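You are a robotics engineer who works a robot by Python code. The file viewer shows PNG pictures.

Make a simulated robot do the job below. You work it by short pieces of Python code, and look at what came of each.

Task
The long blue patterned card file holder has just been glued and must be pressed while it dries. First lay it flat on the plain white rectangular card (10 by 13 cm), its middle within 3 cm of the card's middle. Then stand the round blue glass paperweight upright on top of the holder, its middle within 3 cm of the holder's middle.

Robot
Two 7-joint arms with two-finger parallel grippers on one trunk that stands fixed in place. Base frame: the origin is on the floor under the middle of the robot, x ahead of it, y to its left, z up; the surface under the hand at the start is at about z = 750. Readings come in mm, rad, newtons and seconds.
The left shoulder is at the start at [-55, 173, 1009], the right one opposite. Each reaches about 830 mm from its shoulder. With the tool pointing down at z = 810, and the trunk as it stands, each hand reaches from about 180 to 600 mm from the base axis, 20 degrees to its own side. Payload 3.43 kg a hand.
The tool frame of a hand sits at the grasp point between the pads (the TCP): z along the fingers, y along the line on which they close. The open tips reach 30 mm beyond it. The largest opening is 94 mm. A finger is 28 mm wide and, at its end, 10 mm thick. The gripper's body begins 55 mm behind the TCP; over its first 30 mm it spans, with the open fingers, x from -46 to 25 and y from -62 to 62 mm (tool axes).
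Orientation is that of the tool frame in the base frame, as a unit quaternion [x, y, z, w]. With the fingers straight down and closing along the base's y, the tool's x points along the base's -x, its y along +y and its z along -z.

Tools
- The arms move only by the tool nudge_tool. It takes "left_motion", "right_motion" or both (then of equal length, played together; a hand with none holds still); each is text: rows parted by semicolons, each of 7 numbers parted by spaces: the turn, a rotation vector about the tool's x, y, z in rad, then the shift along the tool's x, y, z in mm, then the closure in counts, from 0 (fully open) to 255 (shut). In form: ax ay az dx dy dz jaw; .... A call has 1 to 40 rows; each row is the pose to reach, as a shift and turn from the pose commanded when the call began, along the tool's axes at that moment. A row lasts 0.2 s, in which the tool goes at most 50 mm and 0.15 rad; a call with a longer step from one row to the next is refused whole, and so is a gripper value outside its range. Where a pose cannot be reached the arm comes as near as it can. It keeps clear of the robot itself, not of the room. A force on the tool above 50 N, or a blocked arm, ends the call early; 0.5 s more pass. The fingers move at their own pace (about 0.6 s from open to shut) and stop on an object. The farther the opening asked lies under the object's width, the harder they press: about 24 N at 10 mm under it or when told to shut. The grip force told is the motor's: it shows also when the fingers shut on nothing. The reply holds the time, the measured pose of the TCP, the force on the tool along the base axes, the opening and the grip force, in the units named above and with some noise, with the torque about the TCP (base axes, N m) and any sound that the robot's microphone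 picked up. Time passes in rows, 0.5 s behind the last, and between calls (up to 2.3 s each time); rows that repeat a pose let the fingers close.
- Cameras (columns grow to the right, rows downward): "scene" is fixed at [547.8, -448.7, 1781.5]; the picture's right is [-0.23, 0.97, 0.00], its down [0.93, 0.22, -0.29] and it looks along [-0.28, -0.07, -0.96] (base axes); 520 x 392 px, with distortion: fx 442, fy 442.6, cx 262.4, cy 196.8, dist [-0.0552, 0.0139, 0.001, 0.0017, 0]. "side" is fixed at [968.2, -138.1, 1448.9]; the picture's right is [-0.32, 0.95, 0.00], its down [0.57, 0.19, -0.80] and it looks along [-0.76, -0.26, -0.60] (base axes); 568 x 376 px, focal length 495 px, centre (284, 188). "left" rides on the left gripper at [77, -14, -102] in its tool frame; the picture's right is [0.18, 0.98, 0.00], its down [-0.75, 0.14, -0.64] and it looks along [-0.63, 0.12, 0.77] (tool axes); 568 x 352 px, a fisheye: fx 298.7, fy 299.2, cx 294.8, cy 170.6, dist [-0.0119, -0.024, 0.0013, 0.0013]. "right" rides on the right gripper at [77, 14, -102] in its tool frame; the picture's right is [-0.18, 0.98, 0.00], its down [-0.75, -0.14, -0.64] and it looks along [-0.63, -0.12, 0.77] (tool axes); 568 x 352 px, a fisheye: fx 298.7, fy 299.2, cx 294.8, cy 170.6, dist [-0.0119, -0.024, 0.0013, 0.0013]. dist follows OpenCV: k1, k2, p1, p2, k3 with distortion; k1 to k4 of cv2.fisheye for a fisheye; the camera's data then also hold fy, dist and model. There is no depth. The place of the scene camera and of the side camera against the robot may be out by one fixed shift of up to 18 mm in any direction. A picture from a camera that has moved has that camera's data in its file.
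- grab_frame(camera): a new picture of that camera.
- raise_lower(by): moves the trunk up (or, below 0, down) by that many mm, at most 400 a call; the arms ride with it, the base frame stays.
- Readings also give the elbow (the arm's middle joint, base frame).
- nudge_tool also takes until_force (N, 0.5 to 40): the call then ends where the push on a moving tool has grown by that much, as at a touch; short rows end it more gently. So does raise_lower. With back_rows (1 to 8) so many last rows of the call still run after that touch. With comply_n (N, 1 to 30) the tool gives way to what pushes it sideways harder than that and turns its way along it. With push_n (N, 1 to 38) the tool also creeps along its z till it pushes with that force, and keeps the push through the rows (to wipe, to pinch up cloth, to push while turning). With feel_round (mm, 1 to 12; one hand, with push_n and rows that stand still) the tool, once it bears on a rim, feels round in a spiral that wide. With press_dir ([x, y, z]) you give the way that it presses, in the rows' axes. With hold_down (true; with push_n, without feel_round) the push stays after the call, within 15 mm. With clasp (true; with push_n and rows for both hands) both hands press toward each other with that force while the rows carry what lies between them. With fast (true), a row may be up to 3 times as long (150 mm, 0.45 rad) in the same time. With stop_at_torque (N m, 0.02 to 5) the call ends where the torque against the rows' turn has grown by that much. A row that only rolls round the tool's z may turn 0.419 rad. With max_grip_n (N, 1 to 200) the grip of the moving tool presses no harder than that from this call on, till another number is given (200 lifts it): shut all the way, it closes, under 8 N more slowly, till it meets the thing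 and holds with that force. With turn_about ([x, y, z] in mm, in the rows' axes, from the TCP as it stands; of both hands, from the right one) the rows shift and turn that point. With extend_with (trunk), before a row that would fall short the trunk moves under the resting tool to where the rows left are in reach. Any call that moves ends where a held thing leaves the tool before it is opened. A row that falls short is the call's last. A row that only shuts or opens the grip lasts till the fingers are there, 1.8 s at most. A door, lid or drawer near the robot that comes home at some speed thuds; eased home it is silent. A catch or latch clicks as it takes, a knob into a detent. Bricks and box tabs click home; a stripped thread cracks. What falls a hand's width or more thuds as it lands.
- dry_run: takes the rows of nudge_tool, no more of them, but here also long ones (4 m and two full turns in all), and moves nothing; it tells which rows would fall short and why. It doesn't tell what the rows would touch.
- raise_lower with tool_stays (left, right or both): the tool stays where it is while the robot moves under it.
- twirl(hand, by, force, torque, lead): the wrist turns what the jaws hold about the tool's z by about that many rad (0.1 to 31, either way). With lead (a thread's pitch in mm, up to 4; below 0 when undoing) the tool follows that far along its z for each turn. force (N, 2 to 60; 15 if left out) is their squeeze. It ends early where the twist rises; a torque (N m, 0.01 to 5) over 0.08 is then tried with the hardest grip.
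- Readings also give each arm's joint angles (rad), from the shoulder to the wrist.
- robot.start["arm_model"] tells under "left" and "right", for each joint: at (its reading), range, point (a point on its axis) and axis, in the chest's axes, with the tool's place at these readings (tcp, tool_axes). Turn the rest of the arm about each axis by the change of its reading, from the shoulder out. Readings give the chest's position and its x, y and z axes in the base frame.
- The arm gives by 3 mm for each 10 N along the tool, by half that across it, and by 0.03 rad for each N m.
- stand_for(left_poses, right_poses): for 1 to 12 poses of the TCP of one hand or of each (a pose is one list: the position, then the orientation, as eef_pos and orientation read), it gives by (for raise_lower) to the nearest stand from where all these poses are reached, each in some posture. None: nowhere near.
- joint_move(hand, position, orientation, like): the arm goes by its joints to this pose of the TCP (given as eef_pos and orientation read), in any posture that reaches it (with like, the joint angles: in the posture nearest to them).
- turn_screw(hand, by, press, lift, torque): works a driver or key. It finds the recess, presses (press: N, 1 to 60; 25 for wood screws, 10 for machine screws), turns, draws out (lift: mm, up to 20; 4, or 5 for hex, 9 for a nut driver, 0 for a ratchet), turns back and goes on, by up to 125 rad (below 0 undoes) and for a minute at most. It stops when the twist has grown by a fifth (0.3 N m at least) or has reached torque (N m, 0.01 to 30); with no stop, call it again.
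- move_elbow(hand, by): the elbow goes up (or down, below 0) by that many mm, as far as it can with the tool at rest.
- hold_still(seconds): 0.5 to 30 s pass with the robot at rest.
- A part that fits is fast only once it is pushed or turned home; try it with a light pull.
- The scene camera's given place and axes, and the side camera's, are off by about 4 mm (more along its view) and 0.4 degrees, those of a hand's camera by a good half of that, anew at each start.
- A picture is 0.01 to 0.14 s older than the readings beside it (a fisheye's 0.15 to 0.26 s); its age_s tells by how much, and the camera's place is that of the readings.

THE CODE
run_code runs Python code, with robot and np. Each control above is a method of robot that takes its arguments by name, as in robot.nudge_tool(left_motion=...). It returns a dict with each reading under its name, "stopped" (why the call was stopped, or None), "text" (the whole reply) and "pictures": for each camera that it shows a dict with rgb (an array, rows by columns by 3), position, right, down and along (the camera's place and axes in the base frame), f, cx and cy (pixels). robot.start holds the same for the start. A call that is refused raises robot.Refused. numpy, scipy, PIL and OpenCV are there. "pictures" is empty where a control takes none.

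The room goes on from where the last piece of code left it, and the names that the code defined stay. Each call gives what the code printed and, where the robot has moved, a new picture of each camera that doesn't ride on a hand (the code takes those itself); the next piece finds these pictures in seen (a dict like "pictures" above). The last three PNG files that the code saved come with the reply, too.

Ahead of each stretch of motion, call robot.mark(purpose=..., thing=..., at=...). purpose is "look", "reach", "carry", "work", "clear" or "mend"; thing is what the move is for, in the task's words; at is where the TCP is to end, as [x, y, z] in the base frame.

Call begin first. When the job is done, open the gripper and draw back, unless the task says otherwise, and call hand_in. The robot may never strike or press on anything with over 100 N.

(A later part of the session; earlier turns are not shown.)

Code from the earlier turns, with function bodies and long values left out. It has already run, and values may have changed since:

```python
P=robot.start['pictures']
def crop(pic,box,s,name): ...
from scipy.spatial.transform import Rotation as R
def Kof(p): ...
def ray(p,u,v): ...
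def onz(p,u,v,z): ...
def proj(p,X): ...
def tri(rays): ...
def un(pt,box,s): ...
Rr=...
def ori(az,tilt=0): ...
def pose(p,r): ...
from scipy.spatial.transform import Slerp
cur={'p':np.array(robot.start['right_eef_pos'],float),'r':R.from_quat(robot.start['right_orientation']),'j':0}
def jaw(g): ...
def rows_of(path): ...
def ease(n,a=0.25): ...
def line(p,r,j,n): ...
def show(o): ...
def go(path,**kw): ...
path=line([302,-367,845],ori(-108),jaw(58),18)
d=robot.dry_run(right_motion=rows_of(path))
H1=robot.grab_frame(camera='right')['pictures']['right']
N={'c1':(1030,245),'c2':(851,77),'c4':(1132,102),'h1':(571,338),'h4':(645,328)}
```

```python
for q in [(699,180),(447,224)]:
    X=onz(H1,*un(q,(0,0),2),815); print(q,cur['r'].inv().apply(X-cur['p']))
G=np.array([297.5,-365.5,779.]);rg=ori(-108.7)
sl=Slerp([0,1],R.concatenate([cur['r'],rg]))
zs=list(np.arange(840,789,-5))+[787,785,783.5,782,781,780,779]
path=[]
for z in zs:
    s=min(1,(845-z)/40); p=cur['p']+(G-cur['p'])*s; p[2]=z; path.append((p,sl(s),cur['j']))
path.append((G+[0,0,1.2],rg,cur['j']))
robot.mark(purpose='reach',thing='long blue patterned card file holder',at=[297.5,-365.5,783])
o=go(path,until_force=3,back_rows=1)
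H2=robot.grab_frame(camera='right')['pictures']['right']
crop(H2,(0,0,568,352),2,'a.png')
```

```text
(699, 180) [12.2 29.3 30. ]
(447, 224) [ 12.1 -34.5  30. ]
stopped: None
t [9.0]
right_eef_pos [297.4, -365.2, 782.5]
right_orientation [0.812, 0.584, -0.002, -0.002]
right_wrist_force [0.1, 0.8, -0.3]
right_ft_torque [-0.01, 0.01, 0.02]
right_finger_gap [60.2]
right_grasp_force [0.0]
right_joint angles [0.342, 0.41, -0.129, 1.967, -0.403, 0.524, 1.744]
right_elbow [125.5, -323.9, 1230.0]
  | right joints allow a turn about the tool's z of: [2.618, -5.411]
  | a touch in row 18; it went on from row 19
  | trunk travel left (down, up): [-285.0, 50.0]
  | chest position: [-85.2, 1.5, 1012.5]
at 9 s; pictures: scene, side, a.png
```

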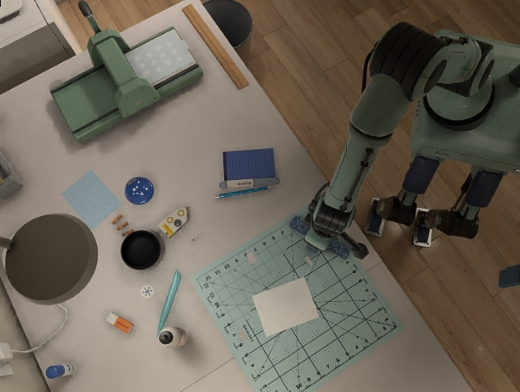

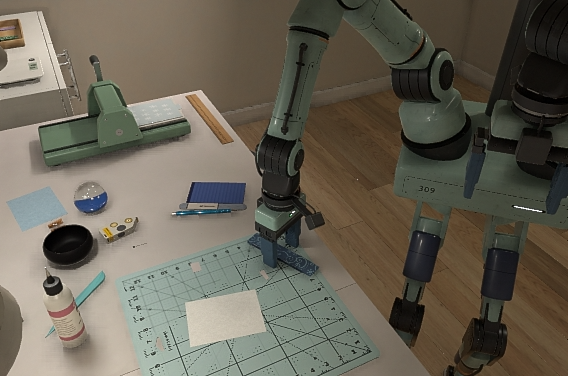

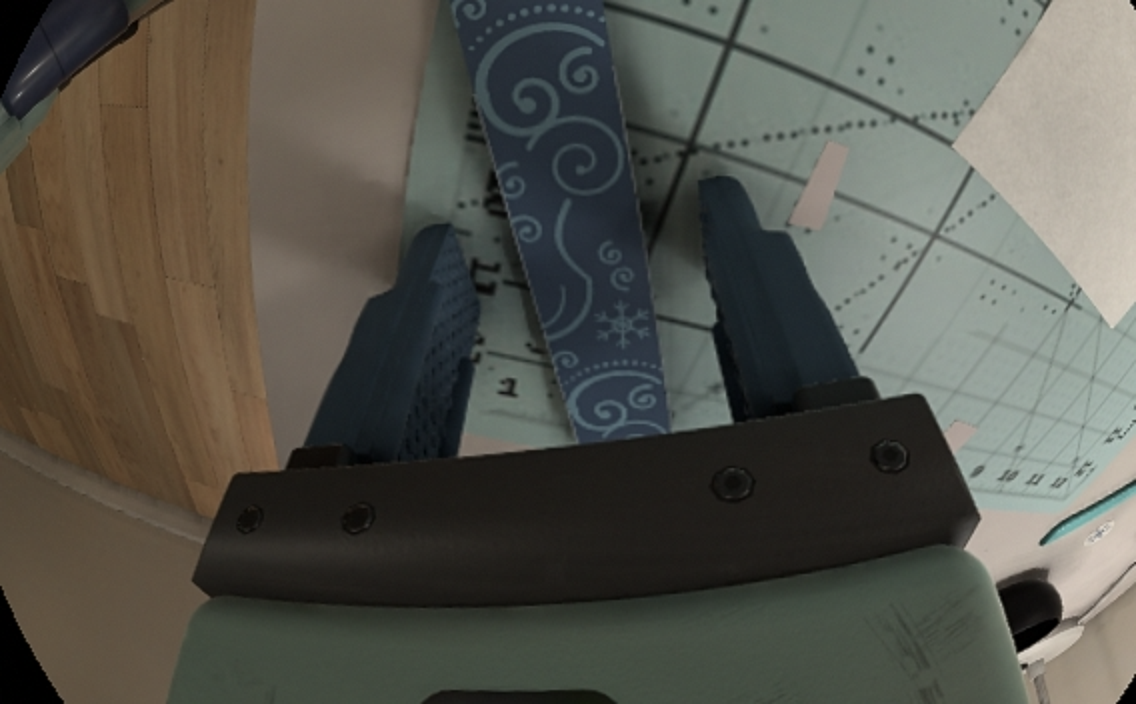

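```python
cur['p']=np.array([297.5,-365.5,782.4])
o=go([(cur['p'],cur['r'],255)],max_grip_n=8)
H3=robot.grab_frame(camera='right')['pictures']['right']
crop(H3,(0,0,568,352),2,'a.png')
```

```text
stopped: None
t [11.3]
right_eef_pos [297.4, -365.0, 782.7]
right_orientation [0.812, 0.584, -0.002, -0.002]
right_wrist_force [-0.6, 0.0, 0.7]
right_ft_torque [0.0, -0.03, 0.01]
right_finger_gap [29.6]
right_grasp_force [6.9]
right_joint angles [0.342, 0.41, -0.129, 1.967, -0.403, 0.524, 1.744]
right_elbow [125.5, -323.9, 1230.0]
  | right joints allow a turn about the tool's z of: [2.618, -5.411]
  | trunk travel left (down, up): [-285.0, 50.0]
  | chest position: [-85.2, 1.5, 1012.6]
at 11 s; pictures: scene, side, a.png
```

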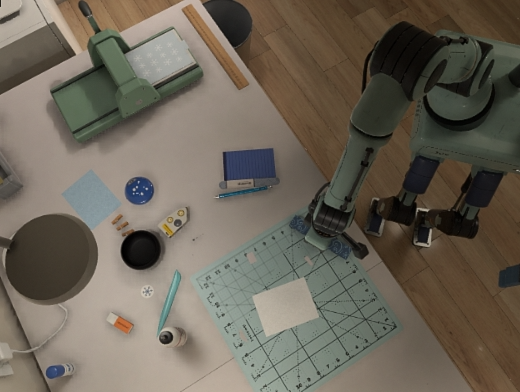

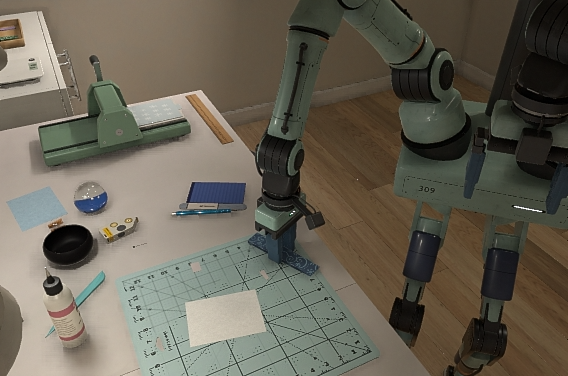

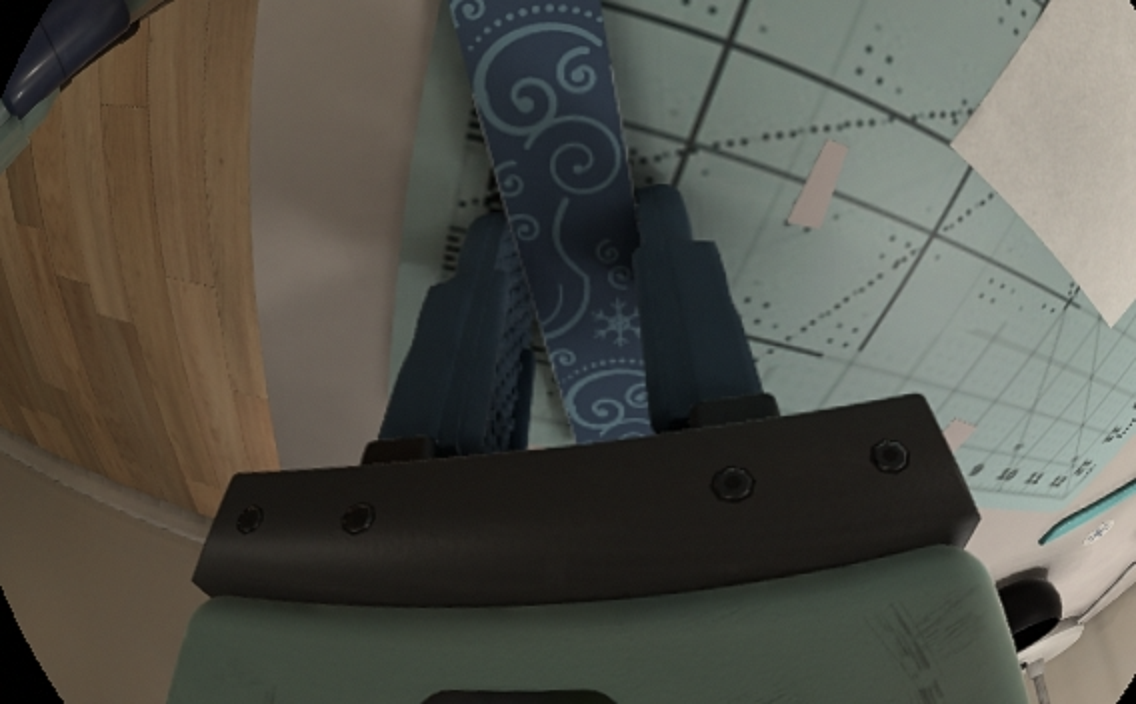

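```python
from math import comb
def bez(ctrl,r,j,n,r_span=(0,1),j_span=(0,1),a=0.25):
    C=np.array([cur['p']]+[np.array(c,float) for c in ctrl]);m=len(C)-1
    t=np.linspace(0,1,1001)
    X=sum(comb(m,i)*((1-t)**(m-i)*t**i)[:,None]*C[i] for i in range(m+1))
    L=np.r_[0,np.cumsum(np.linalg.norm(np.diff(X,axis=0),axis=1))];L/=L[-1]
    sl=Slerp([0,1],R.concatenate([cur['r'],r]));out=[]
    for s in ease(n,a):
        p=np.array([np.interp(s,L,X[:,k]) for k in range(3)])
        sr=float(np.clip((s-r_span[0])/(r_span[1]-r_span[0]),0,1));sj=float(np.clip((s-j_span[0])/(j_span[1]-j_span[0]),0,1))
        out.append((p,sl(sr),cur['j']+(j-cur['j'])*sj))
    return out
CARD=np.array([475,-411,752.]);AZ=-57
path=bez([cur['p']+[0,0,65],[475,-411,850],[475,-411,793]],ori(AZ),255,14,r_span=(0.08,0.92))
d=robot.dry_run(right_motion=rows_of(path)); print(d['text'])
if 'every row is in reach' in d['text']:
    robot.mark(purpose='carry',thing='long blue patterned card file holder',at=[475,-411,783])
    o=go(path)
    H4=robot.grab_frame(camera='right')['pictures']['right']
    crop(H4,(0,0,568,352),2,'a.png')
```

```text
every row is in reach
stopped: None
t [14.6]
right_eef_pos [474.5, -411.3, 793.1]
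right_orientation [0.477, 0.879, -0.003, 0.0]
right_wrist_force [0.2, 0.5, 0.5]
right_ft_torque [0.01, -0.01, 0.0]
right_finger_gap [29.6]
right_grasp_force [7.1]
right_joint angles [0.414, 0.859, 0.106, 0.979, -0.408, 1.079, 0.77]
right_elbow [206.3, -334.4, 1113.4]
  | right joints allow a turn about the tool's z of: [2.618, -4.014]
  | trunk travel left (down, up): [-285.0, 50.0]
  | chest position: [-85.2, 1.5, 1012.6]
at 15 s; pictures: scene, side, a.png
```

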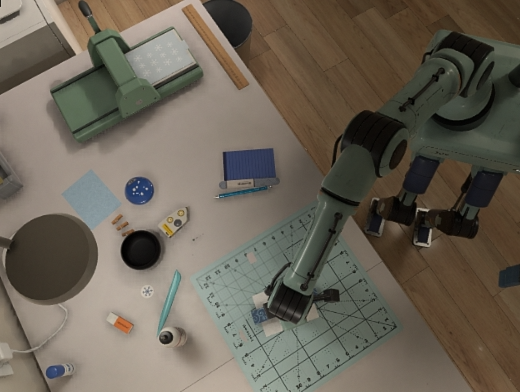

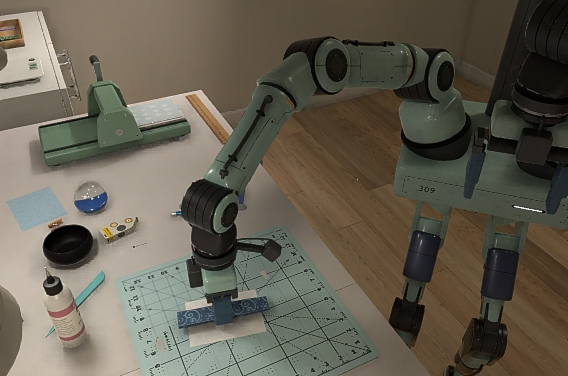

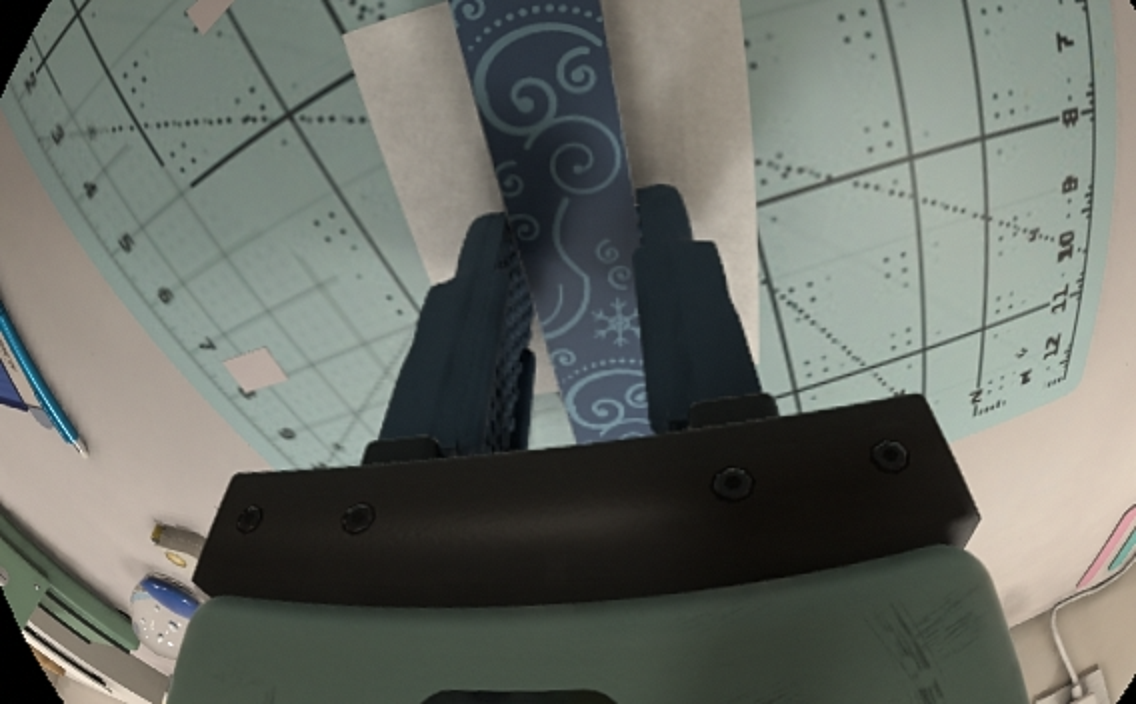

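```python
for q in [(344,35),(447,2),(740,0),(755,200),(432,282),(545,393)]:
    X=onz(H4,*un(q,(0,0),2),752); print(q,cur['r'].inv().apply(X-cur['p']))
path=[(np.array([475,-411,z]),cur['r'],255) for z in (790,787,785,784,783,782.3,781.8)]
o=go(path,until_force=2)
H5=robot.grab_frame(camera='right')['pictures']['right']
crop(H5,(0,0,568,352),2,'a.png')
```

```text
(344, 35) [ 66.1 -49.8  41. ]
(447, 2) [ 66.2 -22.2  41. ]
(740, 0) [54.3 45.2 41. ]
(755, 200) [-0.5 44.8 41. ]
(432, 282) [-10.5 -50.1  41. ]
(545, 393) [-61.2 -27.5  41. ]
stopped: None
t [16.4]
right_eef_pos [475.6, -410.9, 782.9]
right_orientation [0.477, 0.879, -0.003, 0.0]
right_wrist_force [0.2, -0.2, 2.0]
right_ft_torque [0.05, 0.04, 0.0]
right_finger_gap [29.6]
right_grasp_force [6.6]
right_joint angles [0.415, 0.88, 0.103, 0.97, -0.408, 1.066, 0.77]
right_elbow [209.9, -334.7, 1105.5]
  | right joints allow a turn about the tool's z of: [2.618, -4.014]
  | trunk travel left (down, up): [-285.0, 50.0]
  | chest position: [-85.2, 1.6, 1012.6]
at 16 s; pictures: scene, side, a.png
```

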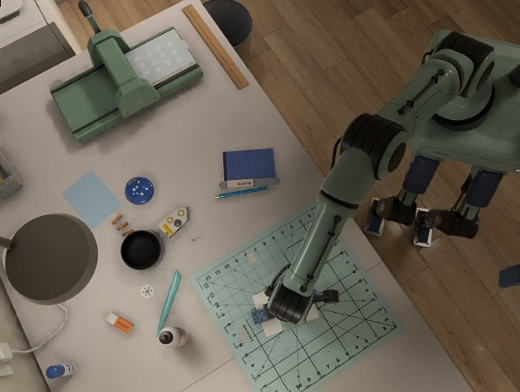

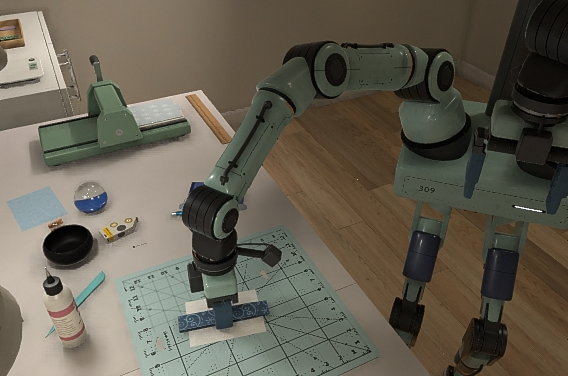

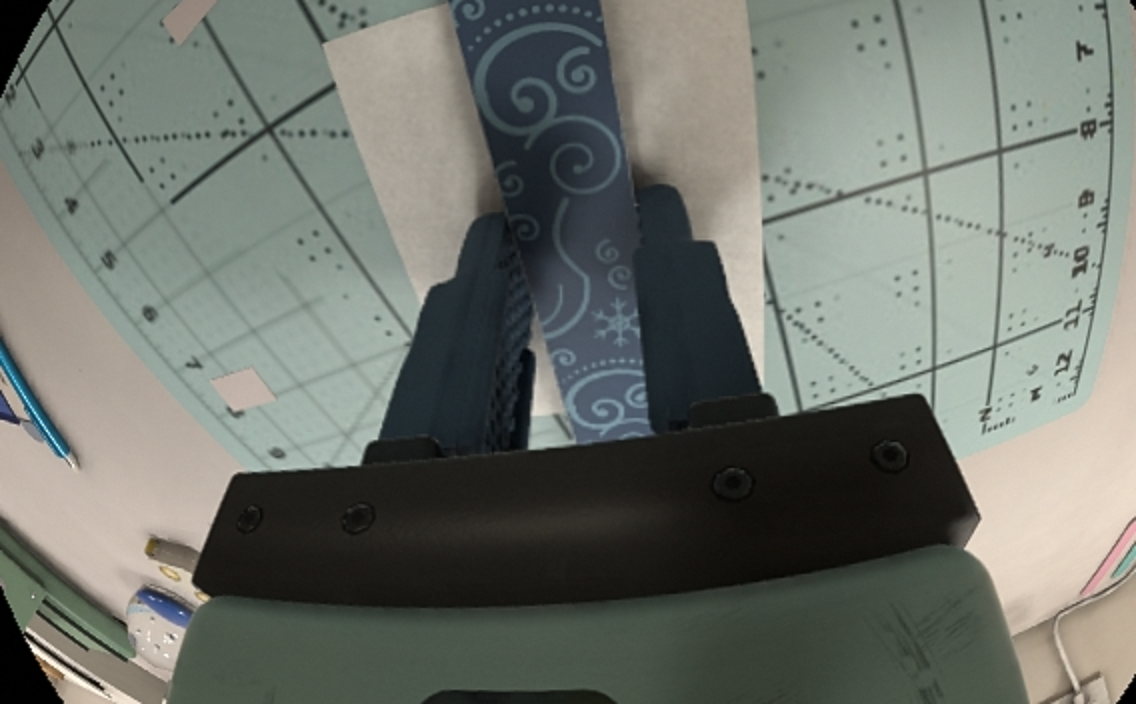

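```python
PW=np.array([291,-806,779.]);TILT=43;rp=ori(AZ,TILT);zt=rp.as_matrix()[:,2]
p0=cur['p'].copy()
pathA=[(p0+[0,0,0.8],cur['r'],jaw(52))]+[(p0+[0,0,h],cur['r'],jaw(52)) for h in (4,14,30,44,50)]
save=dict(cur); cur.update(p=pathA[-1][0],j=jaw(52))
pre=PW-84*zt
pathB=bez([cur['p']+[-25,-40,65],pre-70*zt,pre],rp,0,17,r_span=(0.05,0.9),j_span=(0,0.6))
cur.update(save)
d=robot.dry_run(right_motion=rows_of(pathA+pathB+[(PW-14*zt,rp,0),(PW-14*zt+[0,0,70],rp,0)])); print(d['text'])
if 'every row is in reach' in d['text']:
    robot.mark(purpose='clear',thing='long blue patterned card file holder',at=[float(a) for a in pathA[-1][0]])
    o=go(pathA)
    H6=robot.grab_frame(camera='right')['pictures']['right']
    crop(H6,(0,0,568,352),2,'a.png')
    if not o['stopped'] and o['right_finger_gap']>45:
        robot.mark(purpose='reach',thing='round blue glass paperweight',at=[float(a) for a in PW-14*zt])
        o=go(pathB)
        H7=robot.grab_frame(camera='right')['pictures']['right']
        crop(H7,(0,0,568,352),2,'b.png')
```

```text
every row is in reach
stopped: None
t [18.3]
right_eef_pos [474.4, -410.3, 832.9]
right_orientation [0.477, 0.879, -0.003, 0.0]
right_wrist_force [-0.6, -0.1, -0.3]
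right_ft_torque [0.0, -0.01, -0.01]
right_finger_gap [52.0]
right_grasp_force [0.1]
right_joint angles [0.393, 0.799, 0.105, 0.97, -0.394, 1.148, 0.763]
right_elbow [201.0, -330.4, 1128.6]
  | right joints allow a turn about the tool's z of: [2.443, -4.014]
  | trunk travel left (down, up): [-285.0, 50.0]
  | chest position: [-85.2, 1.5, 1012.5]
stopped: None
t [22.2]
right_eef_pos [259.4, -757.2, 842.7]
right_orientation [0.443, 0.818, -0.176, 0.322]
right_wrist_force [-0.5, 0.4, -0.3]
right_ft_torque [0.01, 0.03, 0.02]
right_finger_gap [94.0]
right_grasp_force [0.1]
right_joint angles [1.203, 0.578, 0.208, 1.377, -0.539, 0.089, 0.344]
right_elbow [46.9, -436.9, 1167.7]
  | right joints allow a turn about the tool's z of: [4.189, -4.014]
  | trunk travel left (down, up): [-285.0, 50.0]
  | chest position: [-85.1, 1.5, 1012.7]
at 22 s; pictures: scene, side, a.png, b.png
```

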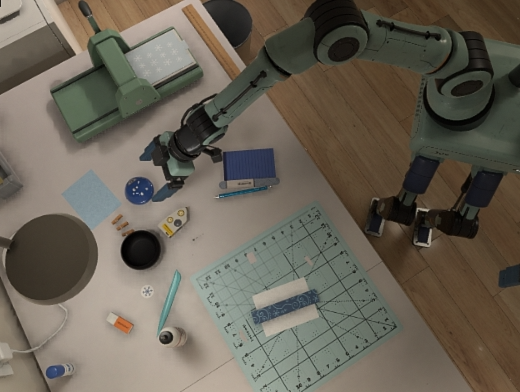

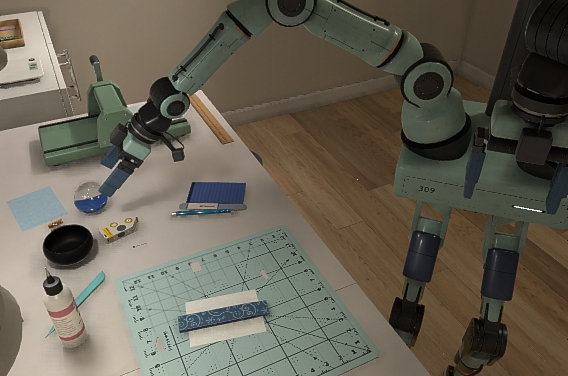

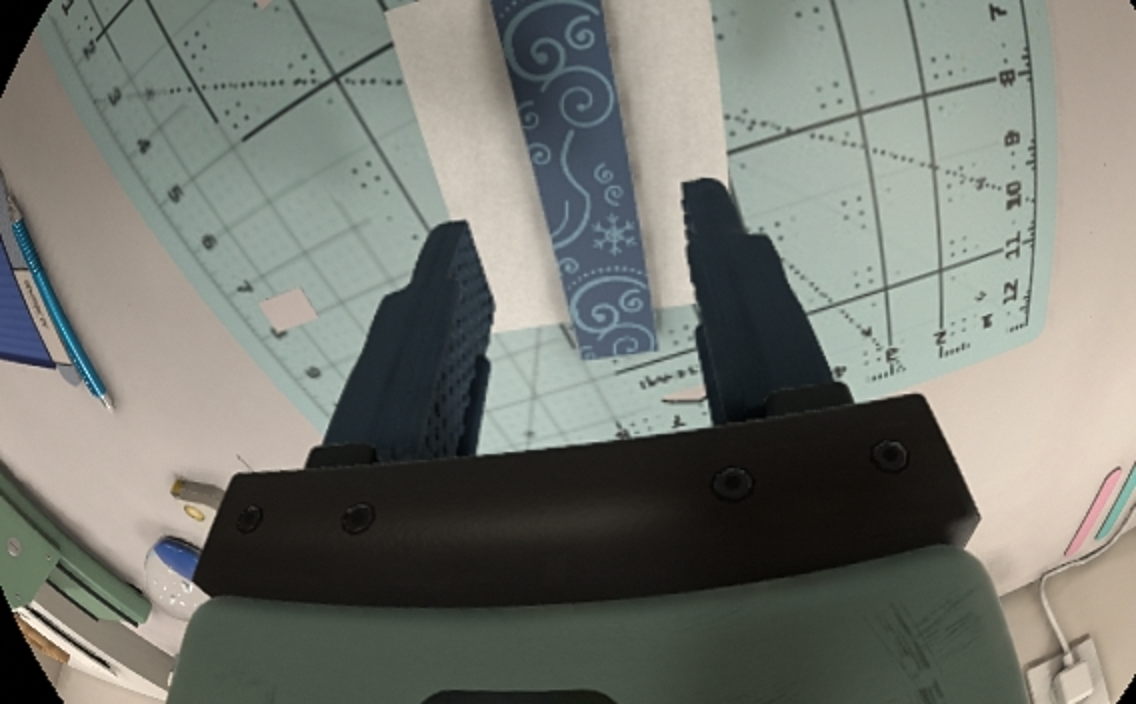

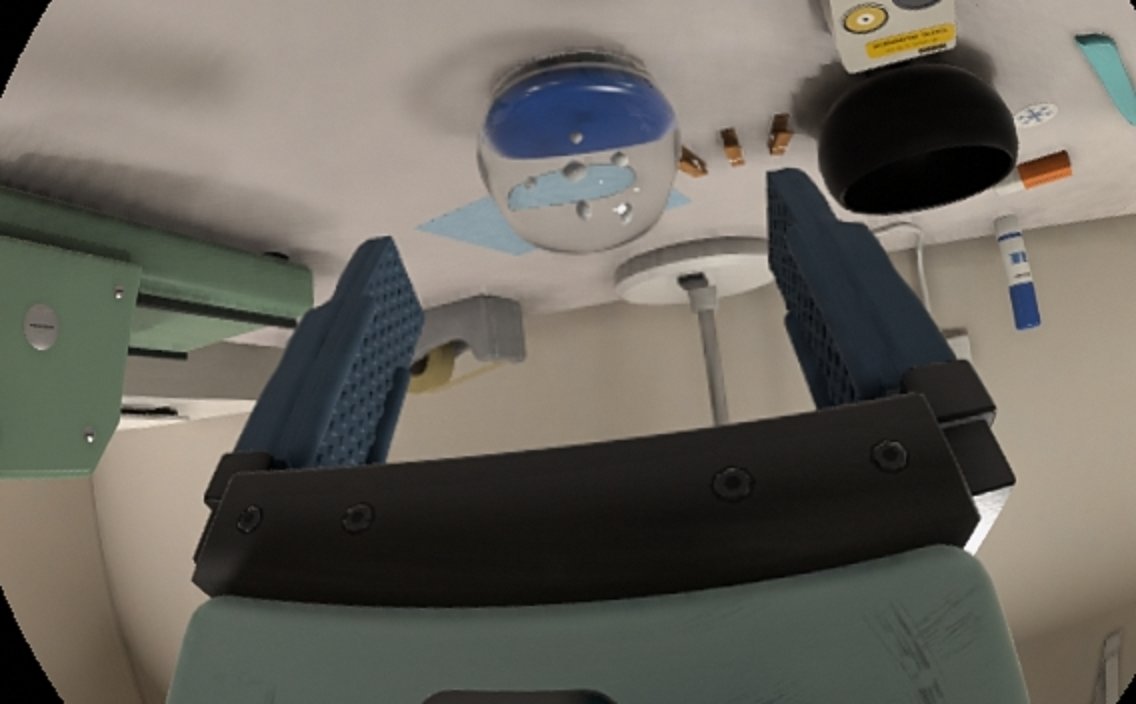

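```python
S1=dict(seen)
def cone(p,pts,s=2,box=(0,0)):
    D=np.array([ray(p,*un(q,box,s))[1] for q in pts]); a=np.linalg.lstsq(D,np.ones(len(D)),rcond=None)[0]
    h=np.arccos(1/np.linalg.norm(a)); a/=np.linalg.norm(a)
    return np.array(p['position'],float),a,h,np.degrees(np.arccos(D@a)-h)
o7,a7,h7,res=cone(H7,[(477,155),(681,145),(583,253),(507,222),(655,220),(490,105),(664,97)])
print(np.degrees(h7),res)
for r in (32,33,34,35,36):
    X=o7+a7*r/np.sin(h7); print(r,X,cur['r'].inv().apply(X-cur['p']))
print(tri([(o7,a7),ray(P['right'],*un((297,313),(20,70),7))]))
for sh in ([11,-2,10],[14,0,10]):
    a=ray(P['scene'],*un((346,285),(90,150),7)); print(tri([(o7,a7),(a[0]-sh,a[1])]))
print('base',onz(H7,*un((572,52),(0,0),2),750))
crop(H7,(220,10,360,140),7,'a.png')
crop(seen['side'],(60,90,210,250),6,'b.png')
crop(seen['scene'],(100,100,240,250),6,'c.png')
```

```text
9.630232534246062 [ 0.1 -0.   0.  -0.1  0.   0.  -0. ]
32 [ 282.7 -797.   782.1] [ 6.7 -2.  73.5]
33 [ 285.2 -801.8  779.5] [ 4.5 -2.5 79. ]
34 [ 287.7 -806.5  777. ] [ 2.4 -3.  84.6]
35 [ 290.2 -811.3  774.4] [ 0.2 -3.5 90.1]
36 [ 292.7 -816.1  771.8] [-1.9 -4.  95.7]
(array([ 293.8, -818.7,  770.7]), [np.float64(0.44048579890325185), np.float64(0.4404857989031153)])
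(array([ 290.6, -806.7,  774.9]), [np.float64(2.7445419914480365), np.float64(2.744541991448175)])
(array([ 289.2, -807.2,  775.8]), [np.float64(1.0884705473271894), np.float64(1.0884705473272485)])
base [ 279.6 -786.8  750. ]
at 22 s; pictures: a.png, b.png, c.png
```

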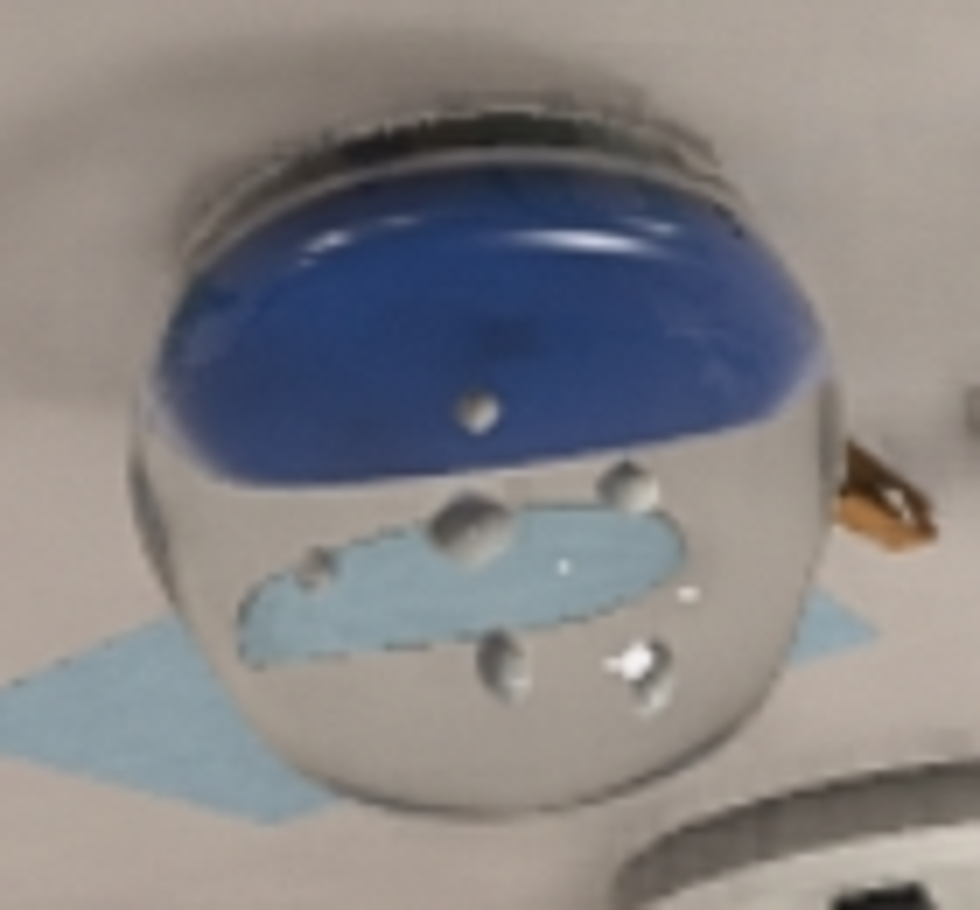

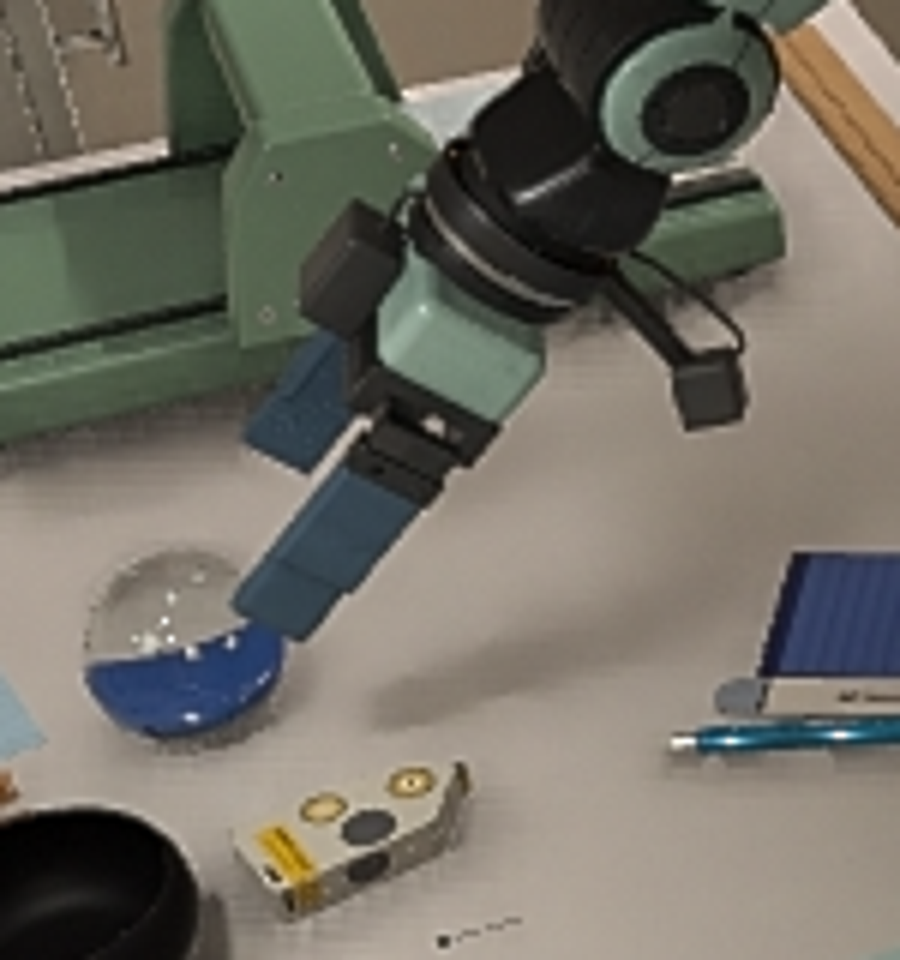

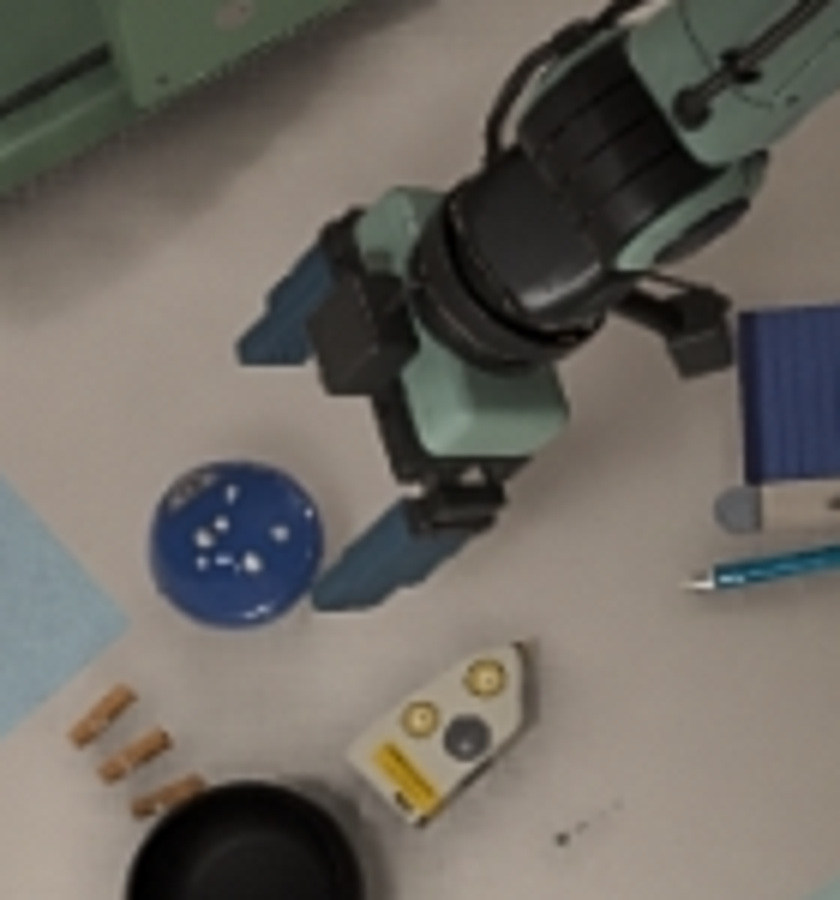

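```python
PW=np.array([290.5,-806.5,776.5]);GP=PW-14.5*zt
robot.mark(purpose='reach',thing='round blue glass paperweight',at=[float(a) for a in GP])
o=go(line(GP,rp,0,8))
H8=robot.grab_frame(camera='right')['pictures']['right']
crop(H8,(0,0,568,352),2,'a.png')
crop(robot.grab_frame(camera='side')['pictures']['side'],(50,110,200,250),6,'b.png')
crop(robot.grab_frame(camera='scene')['pictures']['scene'],(100,120,240,250),6,'c.png')
```

```text
stopped: None
t [24.1]
right_eef_pos [283.3, -797.9, 787.8]
right_orientation [0.443, 0.819, -0.174, 0.321]
right_wrist_force [-0.1, 0.3, 0.0]
right_ft_torque [0.02, -0.06, 0.01]
right_finger_gap [94.0]
right_grasp_force [0.0]
right_joint angles [1.199, 0.845, 0.279, 1.023, -0.546, 0.195, 0.267]
right_elbow [62.4, -463.8, 1084.6]
  | right joints allow a turn about the tool's z of: [4.014, -3.665]
  | trunk travel left (down, up): [-285.0, 50.0]
  | chest position: [-85.1, 1.4, 1012.7]
at 24 s; pictures: scene, side, a.png, b.png, c.png
```

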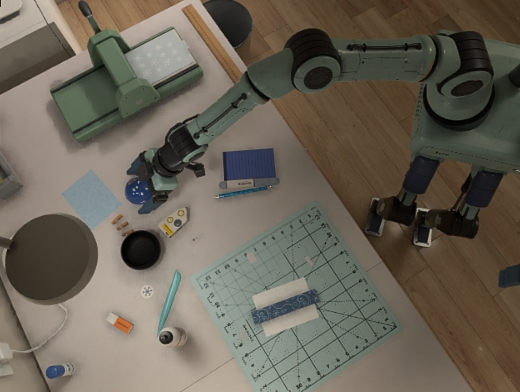

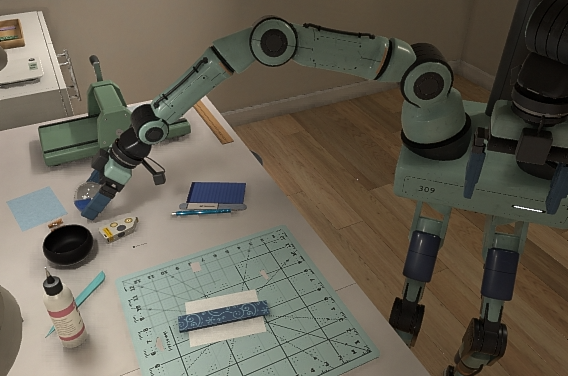

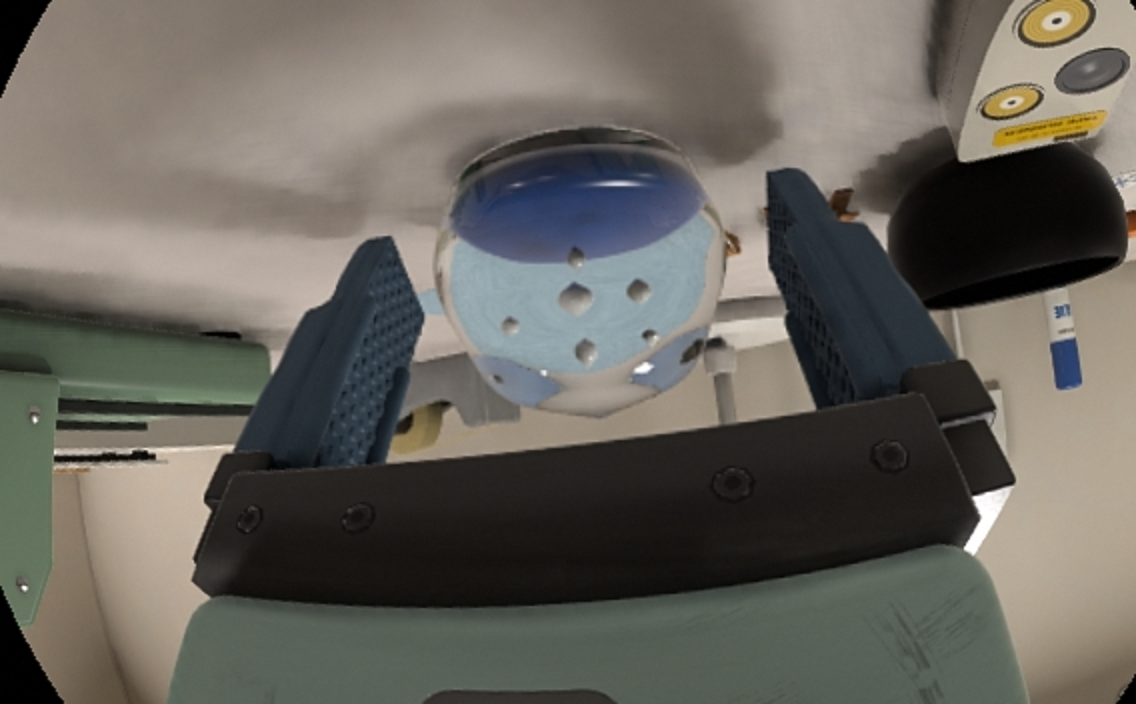

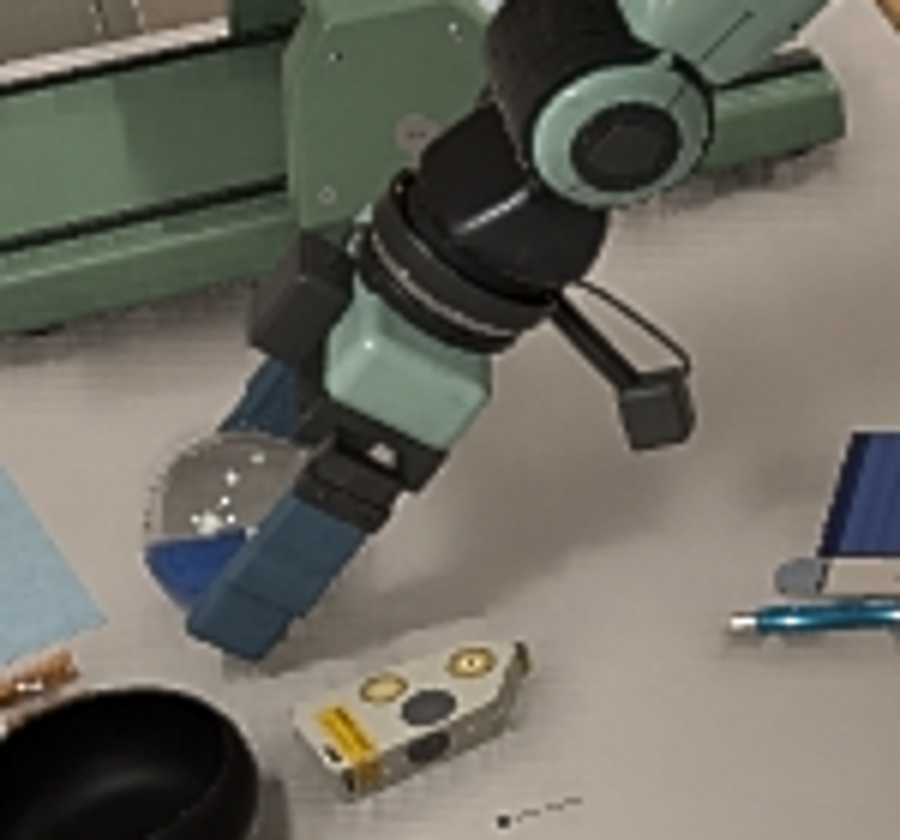

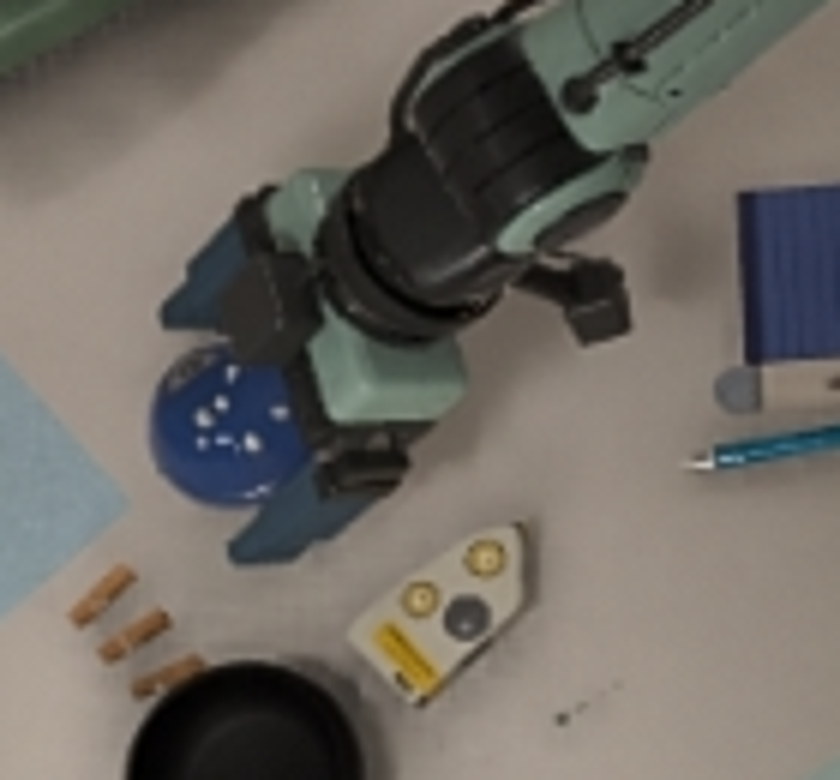

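```python
def intool(o,X): return R.from_quat(o['right_orientation']).inv().apply(np.array(X)-o['right_eef_pos'])
o8,a8,h8,res=cone(H8,[(434,268),(727,255),(597,417),(490,388),(690,372),(452,200),(706,195)])
print(np.degrees(h8),res)
# same radius in both views
Amat=(a7/np.sin(h7)-a8/np.sin(h8)); r=Amat@(o8-o7)/(Amat@Amat); X=o8+a8*r/np.sin(h8); print(r,X,intool(o,X))
Xb,e=tri([ray(H7,*un((574,171),(0,0),2)),ray(H8,*un((576,298),(0,0),2))]);print(Xb,e)
c=intool(o,X)+[1.8,2.6,0]
if abs(c[0])<6 and abs(c[1])<4 and 5<c[2]<21:
    o=go([(cur['p'],cur['r'],255)],max_grip_n=30)
    H9=robot.grab_frame(camera='right')['pictures']['right']
    crop(H9,(0,0,568,352),2,'a.png')
```

```text
14.100622680592943 [-0.  -0.  -0.1  0.   0.1  0.  -0. ]
33.77975809678196 [ 286.1 -805.3  776.9] [ 1.8 -1.7 13.3]
[ 287.3 -811.7  781.6] [np.float64(0.1527893890915271), np.float64(0.15278938909151588)]
stopped: None
t [25.2]
right_eef_pos [283.5, -797.7, 787.7]
right_orientation [0.443, 0.818, -0.175, 0.322]
right_wrist_force [0.2, 0.4, -0.3]
right_ft_torque [-0.03, 0.02, 0.02]
right_finger_gap [69.3]
right_grasp_force [23.4]
right_joint angles [1.199, 0.845, 0.278, 1.023, -0.546, 0.194, 0.269]
right_elbow [62.4, -463.8, 1084.6]
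  | right joints allow a turn about the tool's z of: [4.014, -3.665]
  | trunk travel left (down, up): [-285.0, 50.0]
  | chest position: [-85.1, 1.5, 1012.7]
at 25 s; pictures: scene, side, a.png
```

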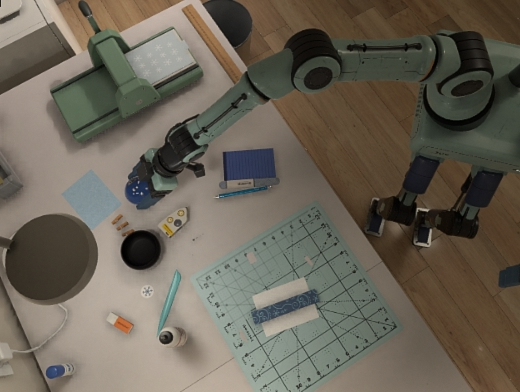

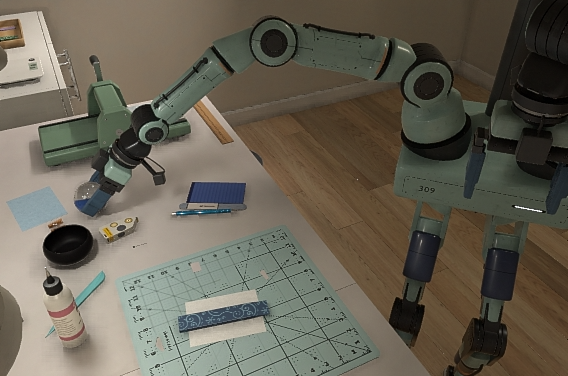

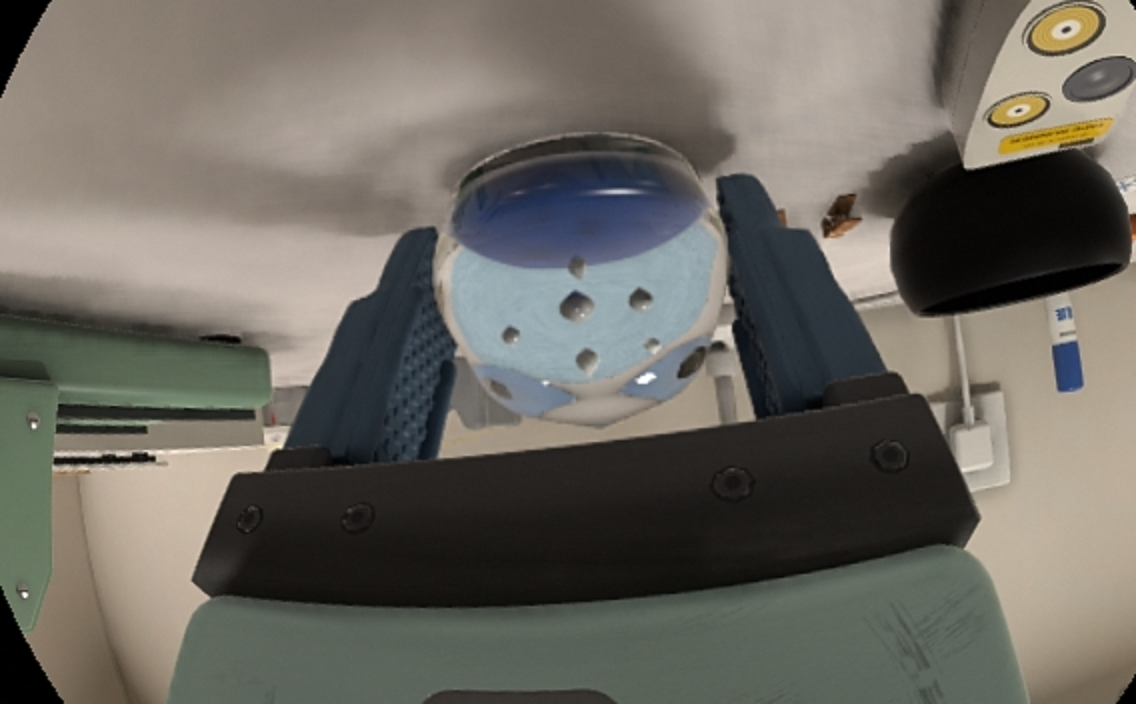

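```python
o9,a9,h9,res=cone(H9,[(432,275),(728,262),(600,427),(490,395),(692,380),(450,207),(708,202)])
c9=intool(o,o9+a9*34.9/np.sin(h9));print(np.degrees(h9),c9)
grasp_o=o
cin=np.array([c9[0]+1.5,0,c9[2]]); off=rp.apply(cin);print(off)
HM=np.array([475.6,-410.9]); PL=np.array([HM[0]-off[0],HM[1]-off[1],798.])
path=bez([cur['p']+[0,0,135],PL+[0,0,125],PL+[0,0,18]],rp,255,20,a=0.3)
d=robot.dry_run(right_motion=rows_of(path+[(PL,rp,255),(PL-90*zt,rp,255)])); print(d['text'])
if 'every row is in reach' in d['text']:
    robot.mark(purpose='carry',thing='round blue glass paperweight',at=[float(a) for a in PL])
    o=go(path)
    H10=robot.grab_frame(camera='right')['pictures']['right']
    crop(H10,(0,0,568,352),2,'a.png')
    crop(robot.grab_frame(camera='side')['pictures']['side'],(160,220,320,360),6,'b.png')
    crop(robot.grab_frame(camera='scene')['pictures']['scene'],(230,240,380,360),6,'c.png')
```

```text
14.262781692820962 [-1.3 -2.4 14.9]
[  5.4  -8.4 -11. ]
every row is in reach
stopped: None
t [29.6]
right_eef_pos [468.7, -401.8, 817.1]
right_orientation [0.443, 0.819, -0.175, 0.32]
right_wrist_force [0.3, 0.4, -3.9]
right_ft_torque [0.04, 0.01, 0.01]
right_finger_gap [69.3]
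right_grasp_force [24.4]
right_joint angles [-0.497, 0.972, -1.114, 1.695, -0.497, 0.101, 1.422]
right_elbow [223.7, -133.9, 1165.3]
  | right joints allow a turn about the tool's z of: [3.142, -5.061]
  | trunk travel left (down, up): [-285.0, 50.0]
  | chest position: [-84.9, 1.3, 1012.7]
at 30 s; pictures: scene, side, a.png, b.png, c.png
```

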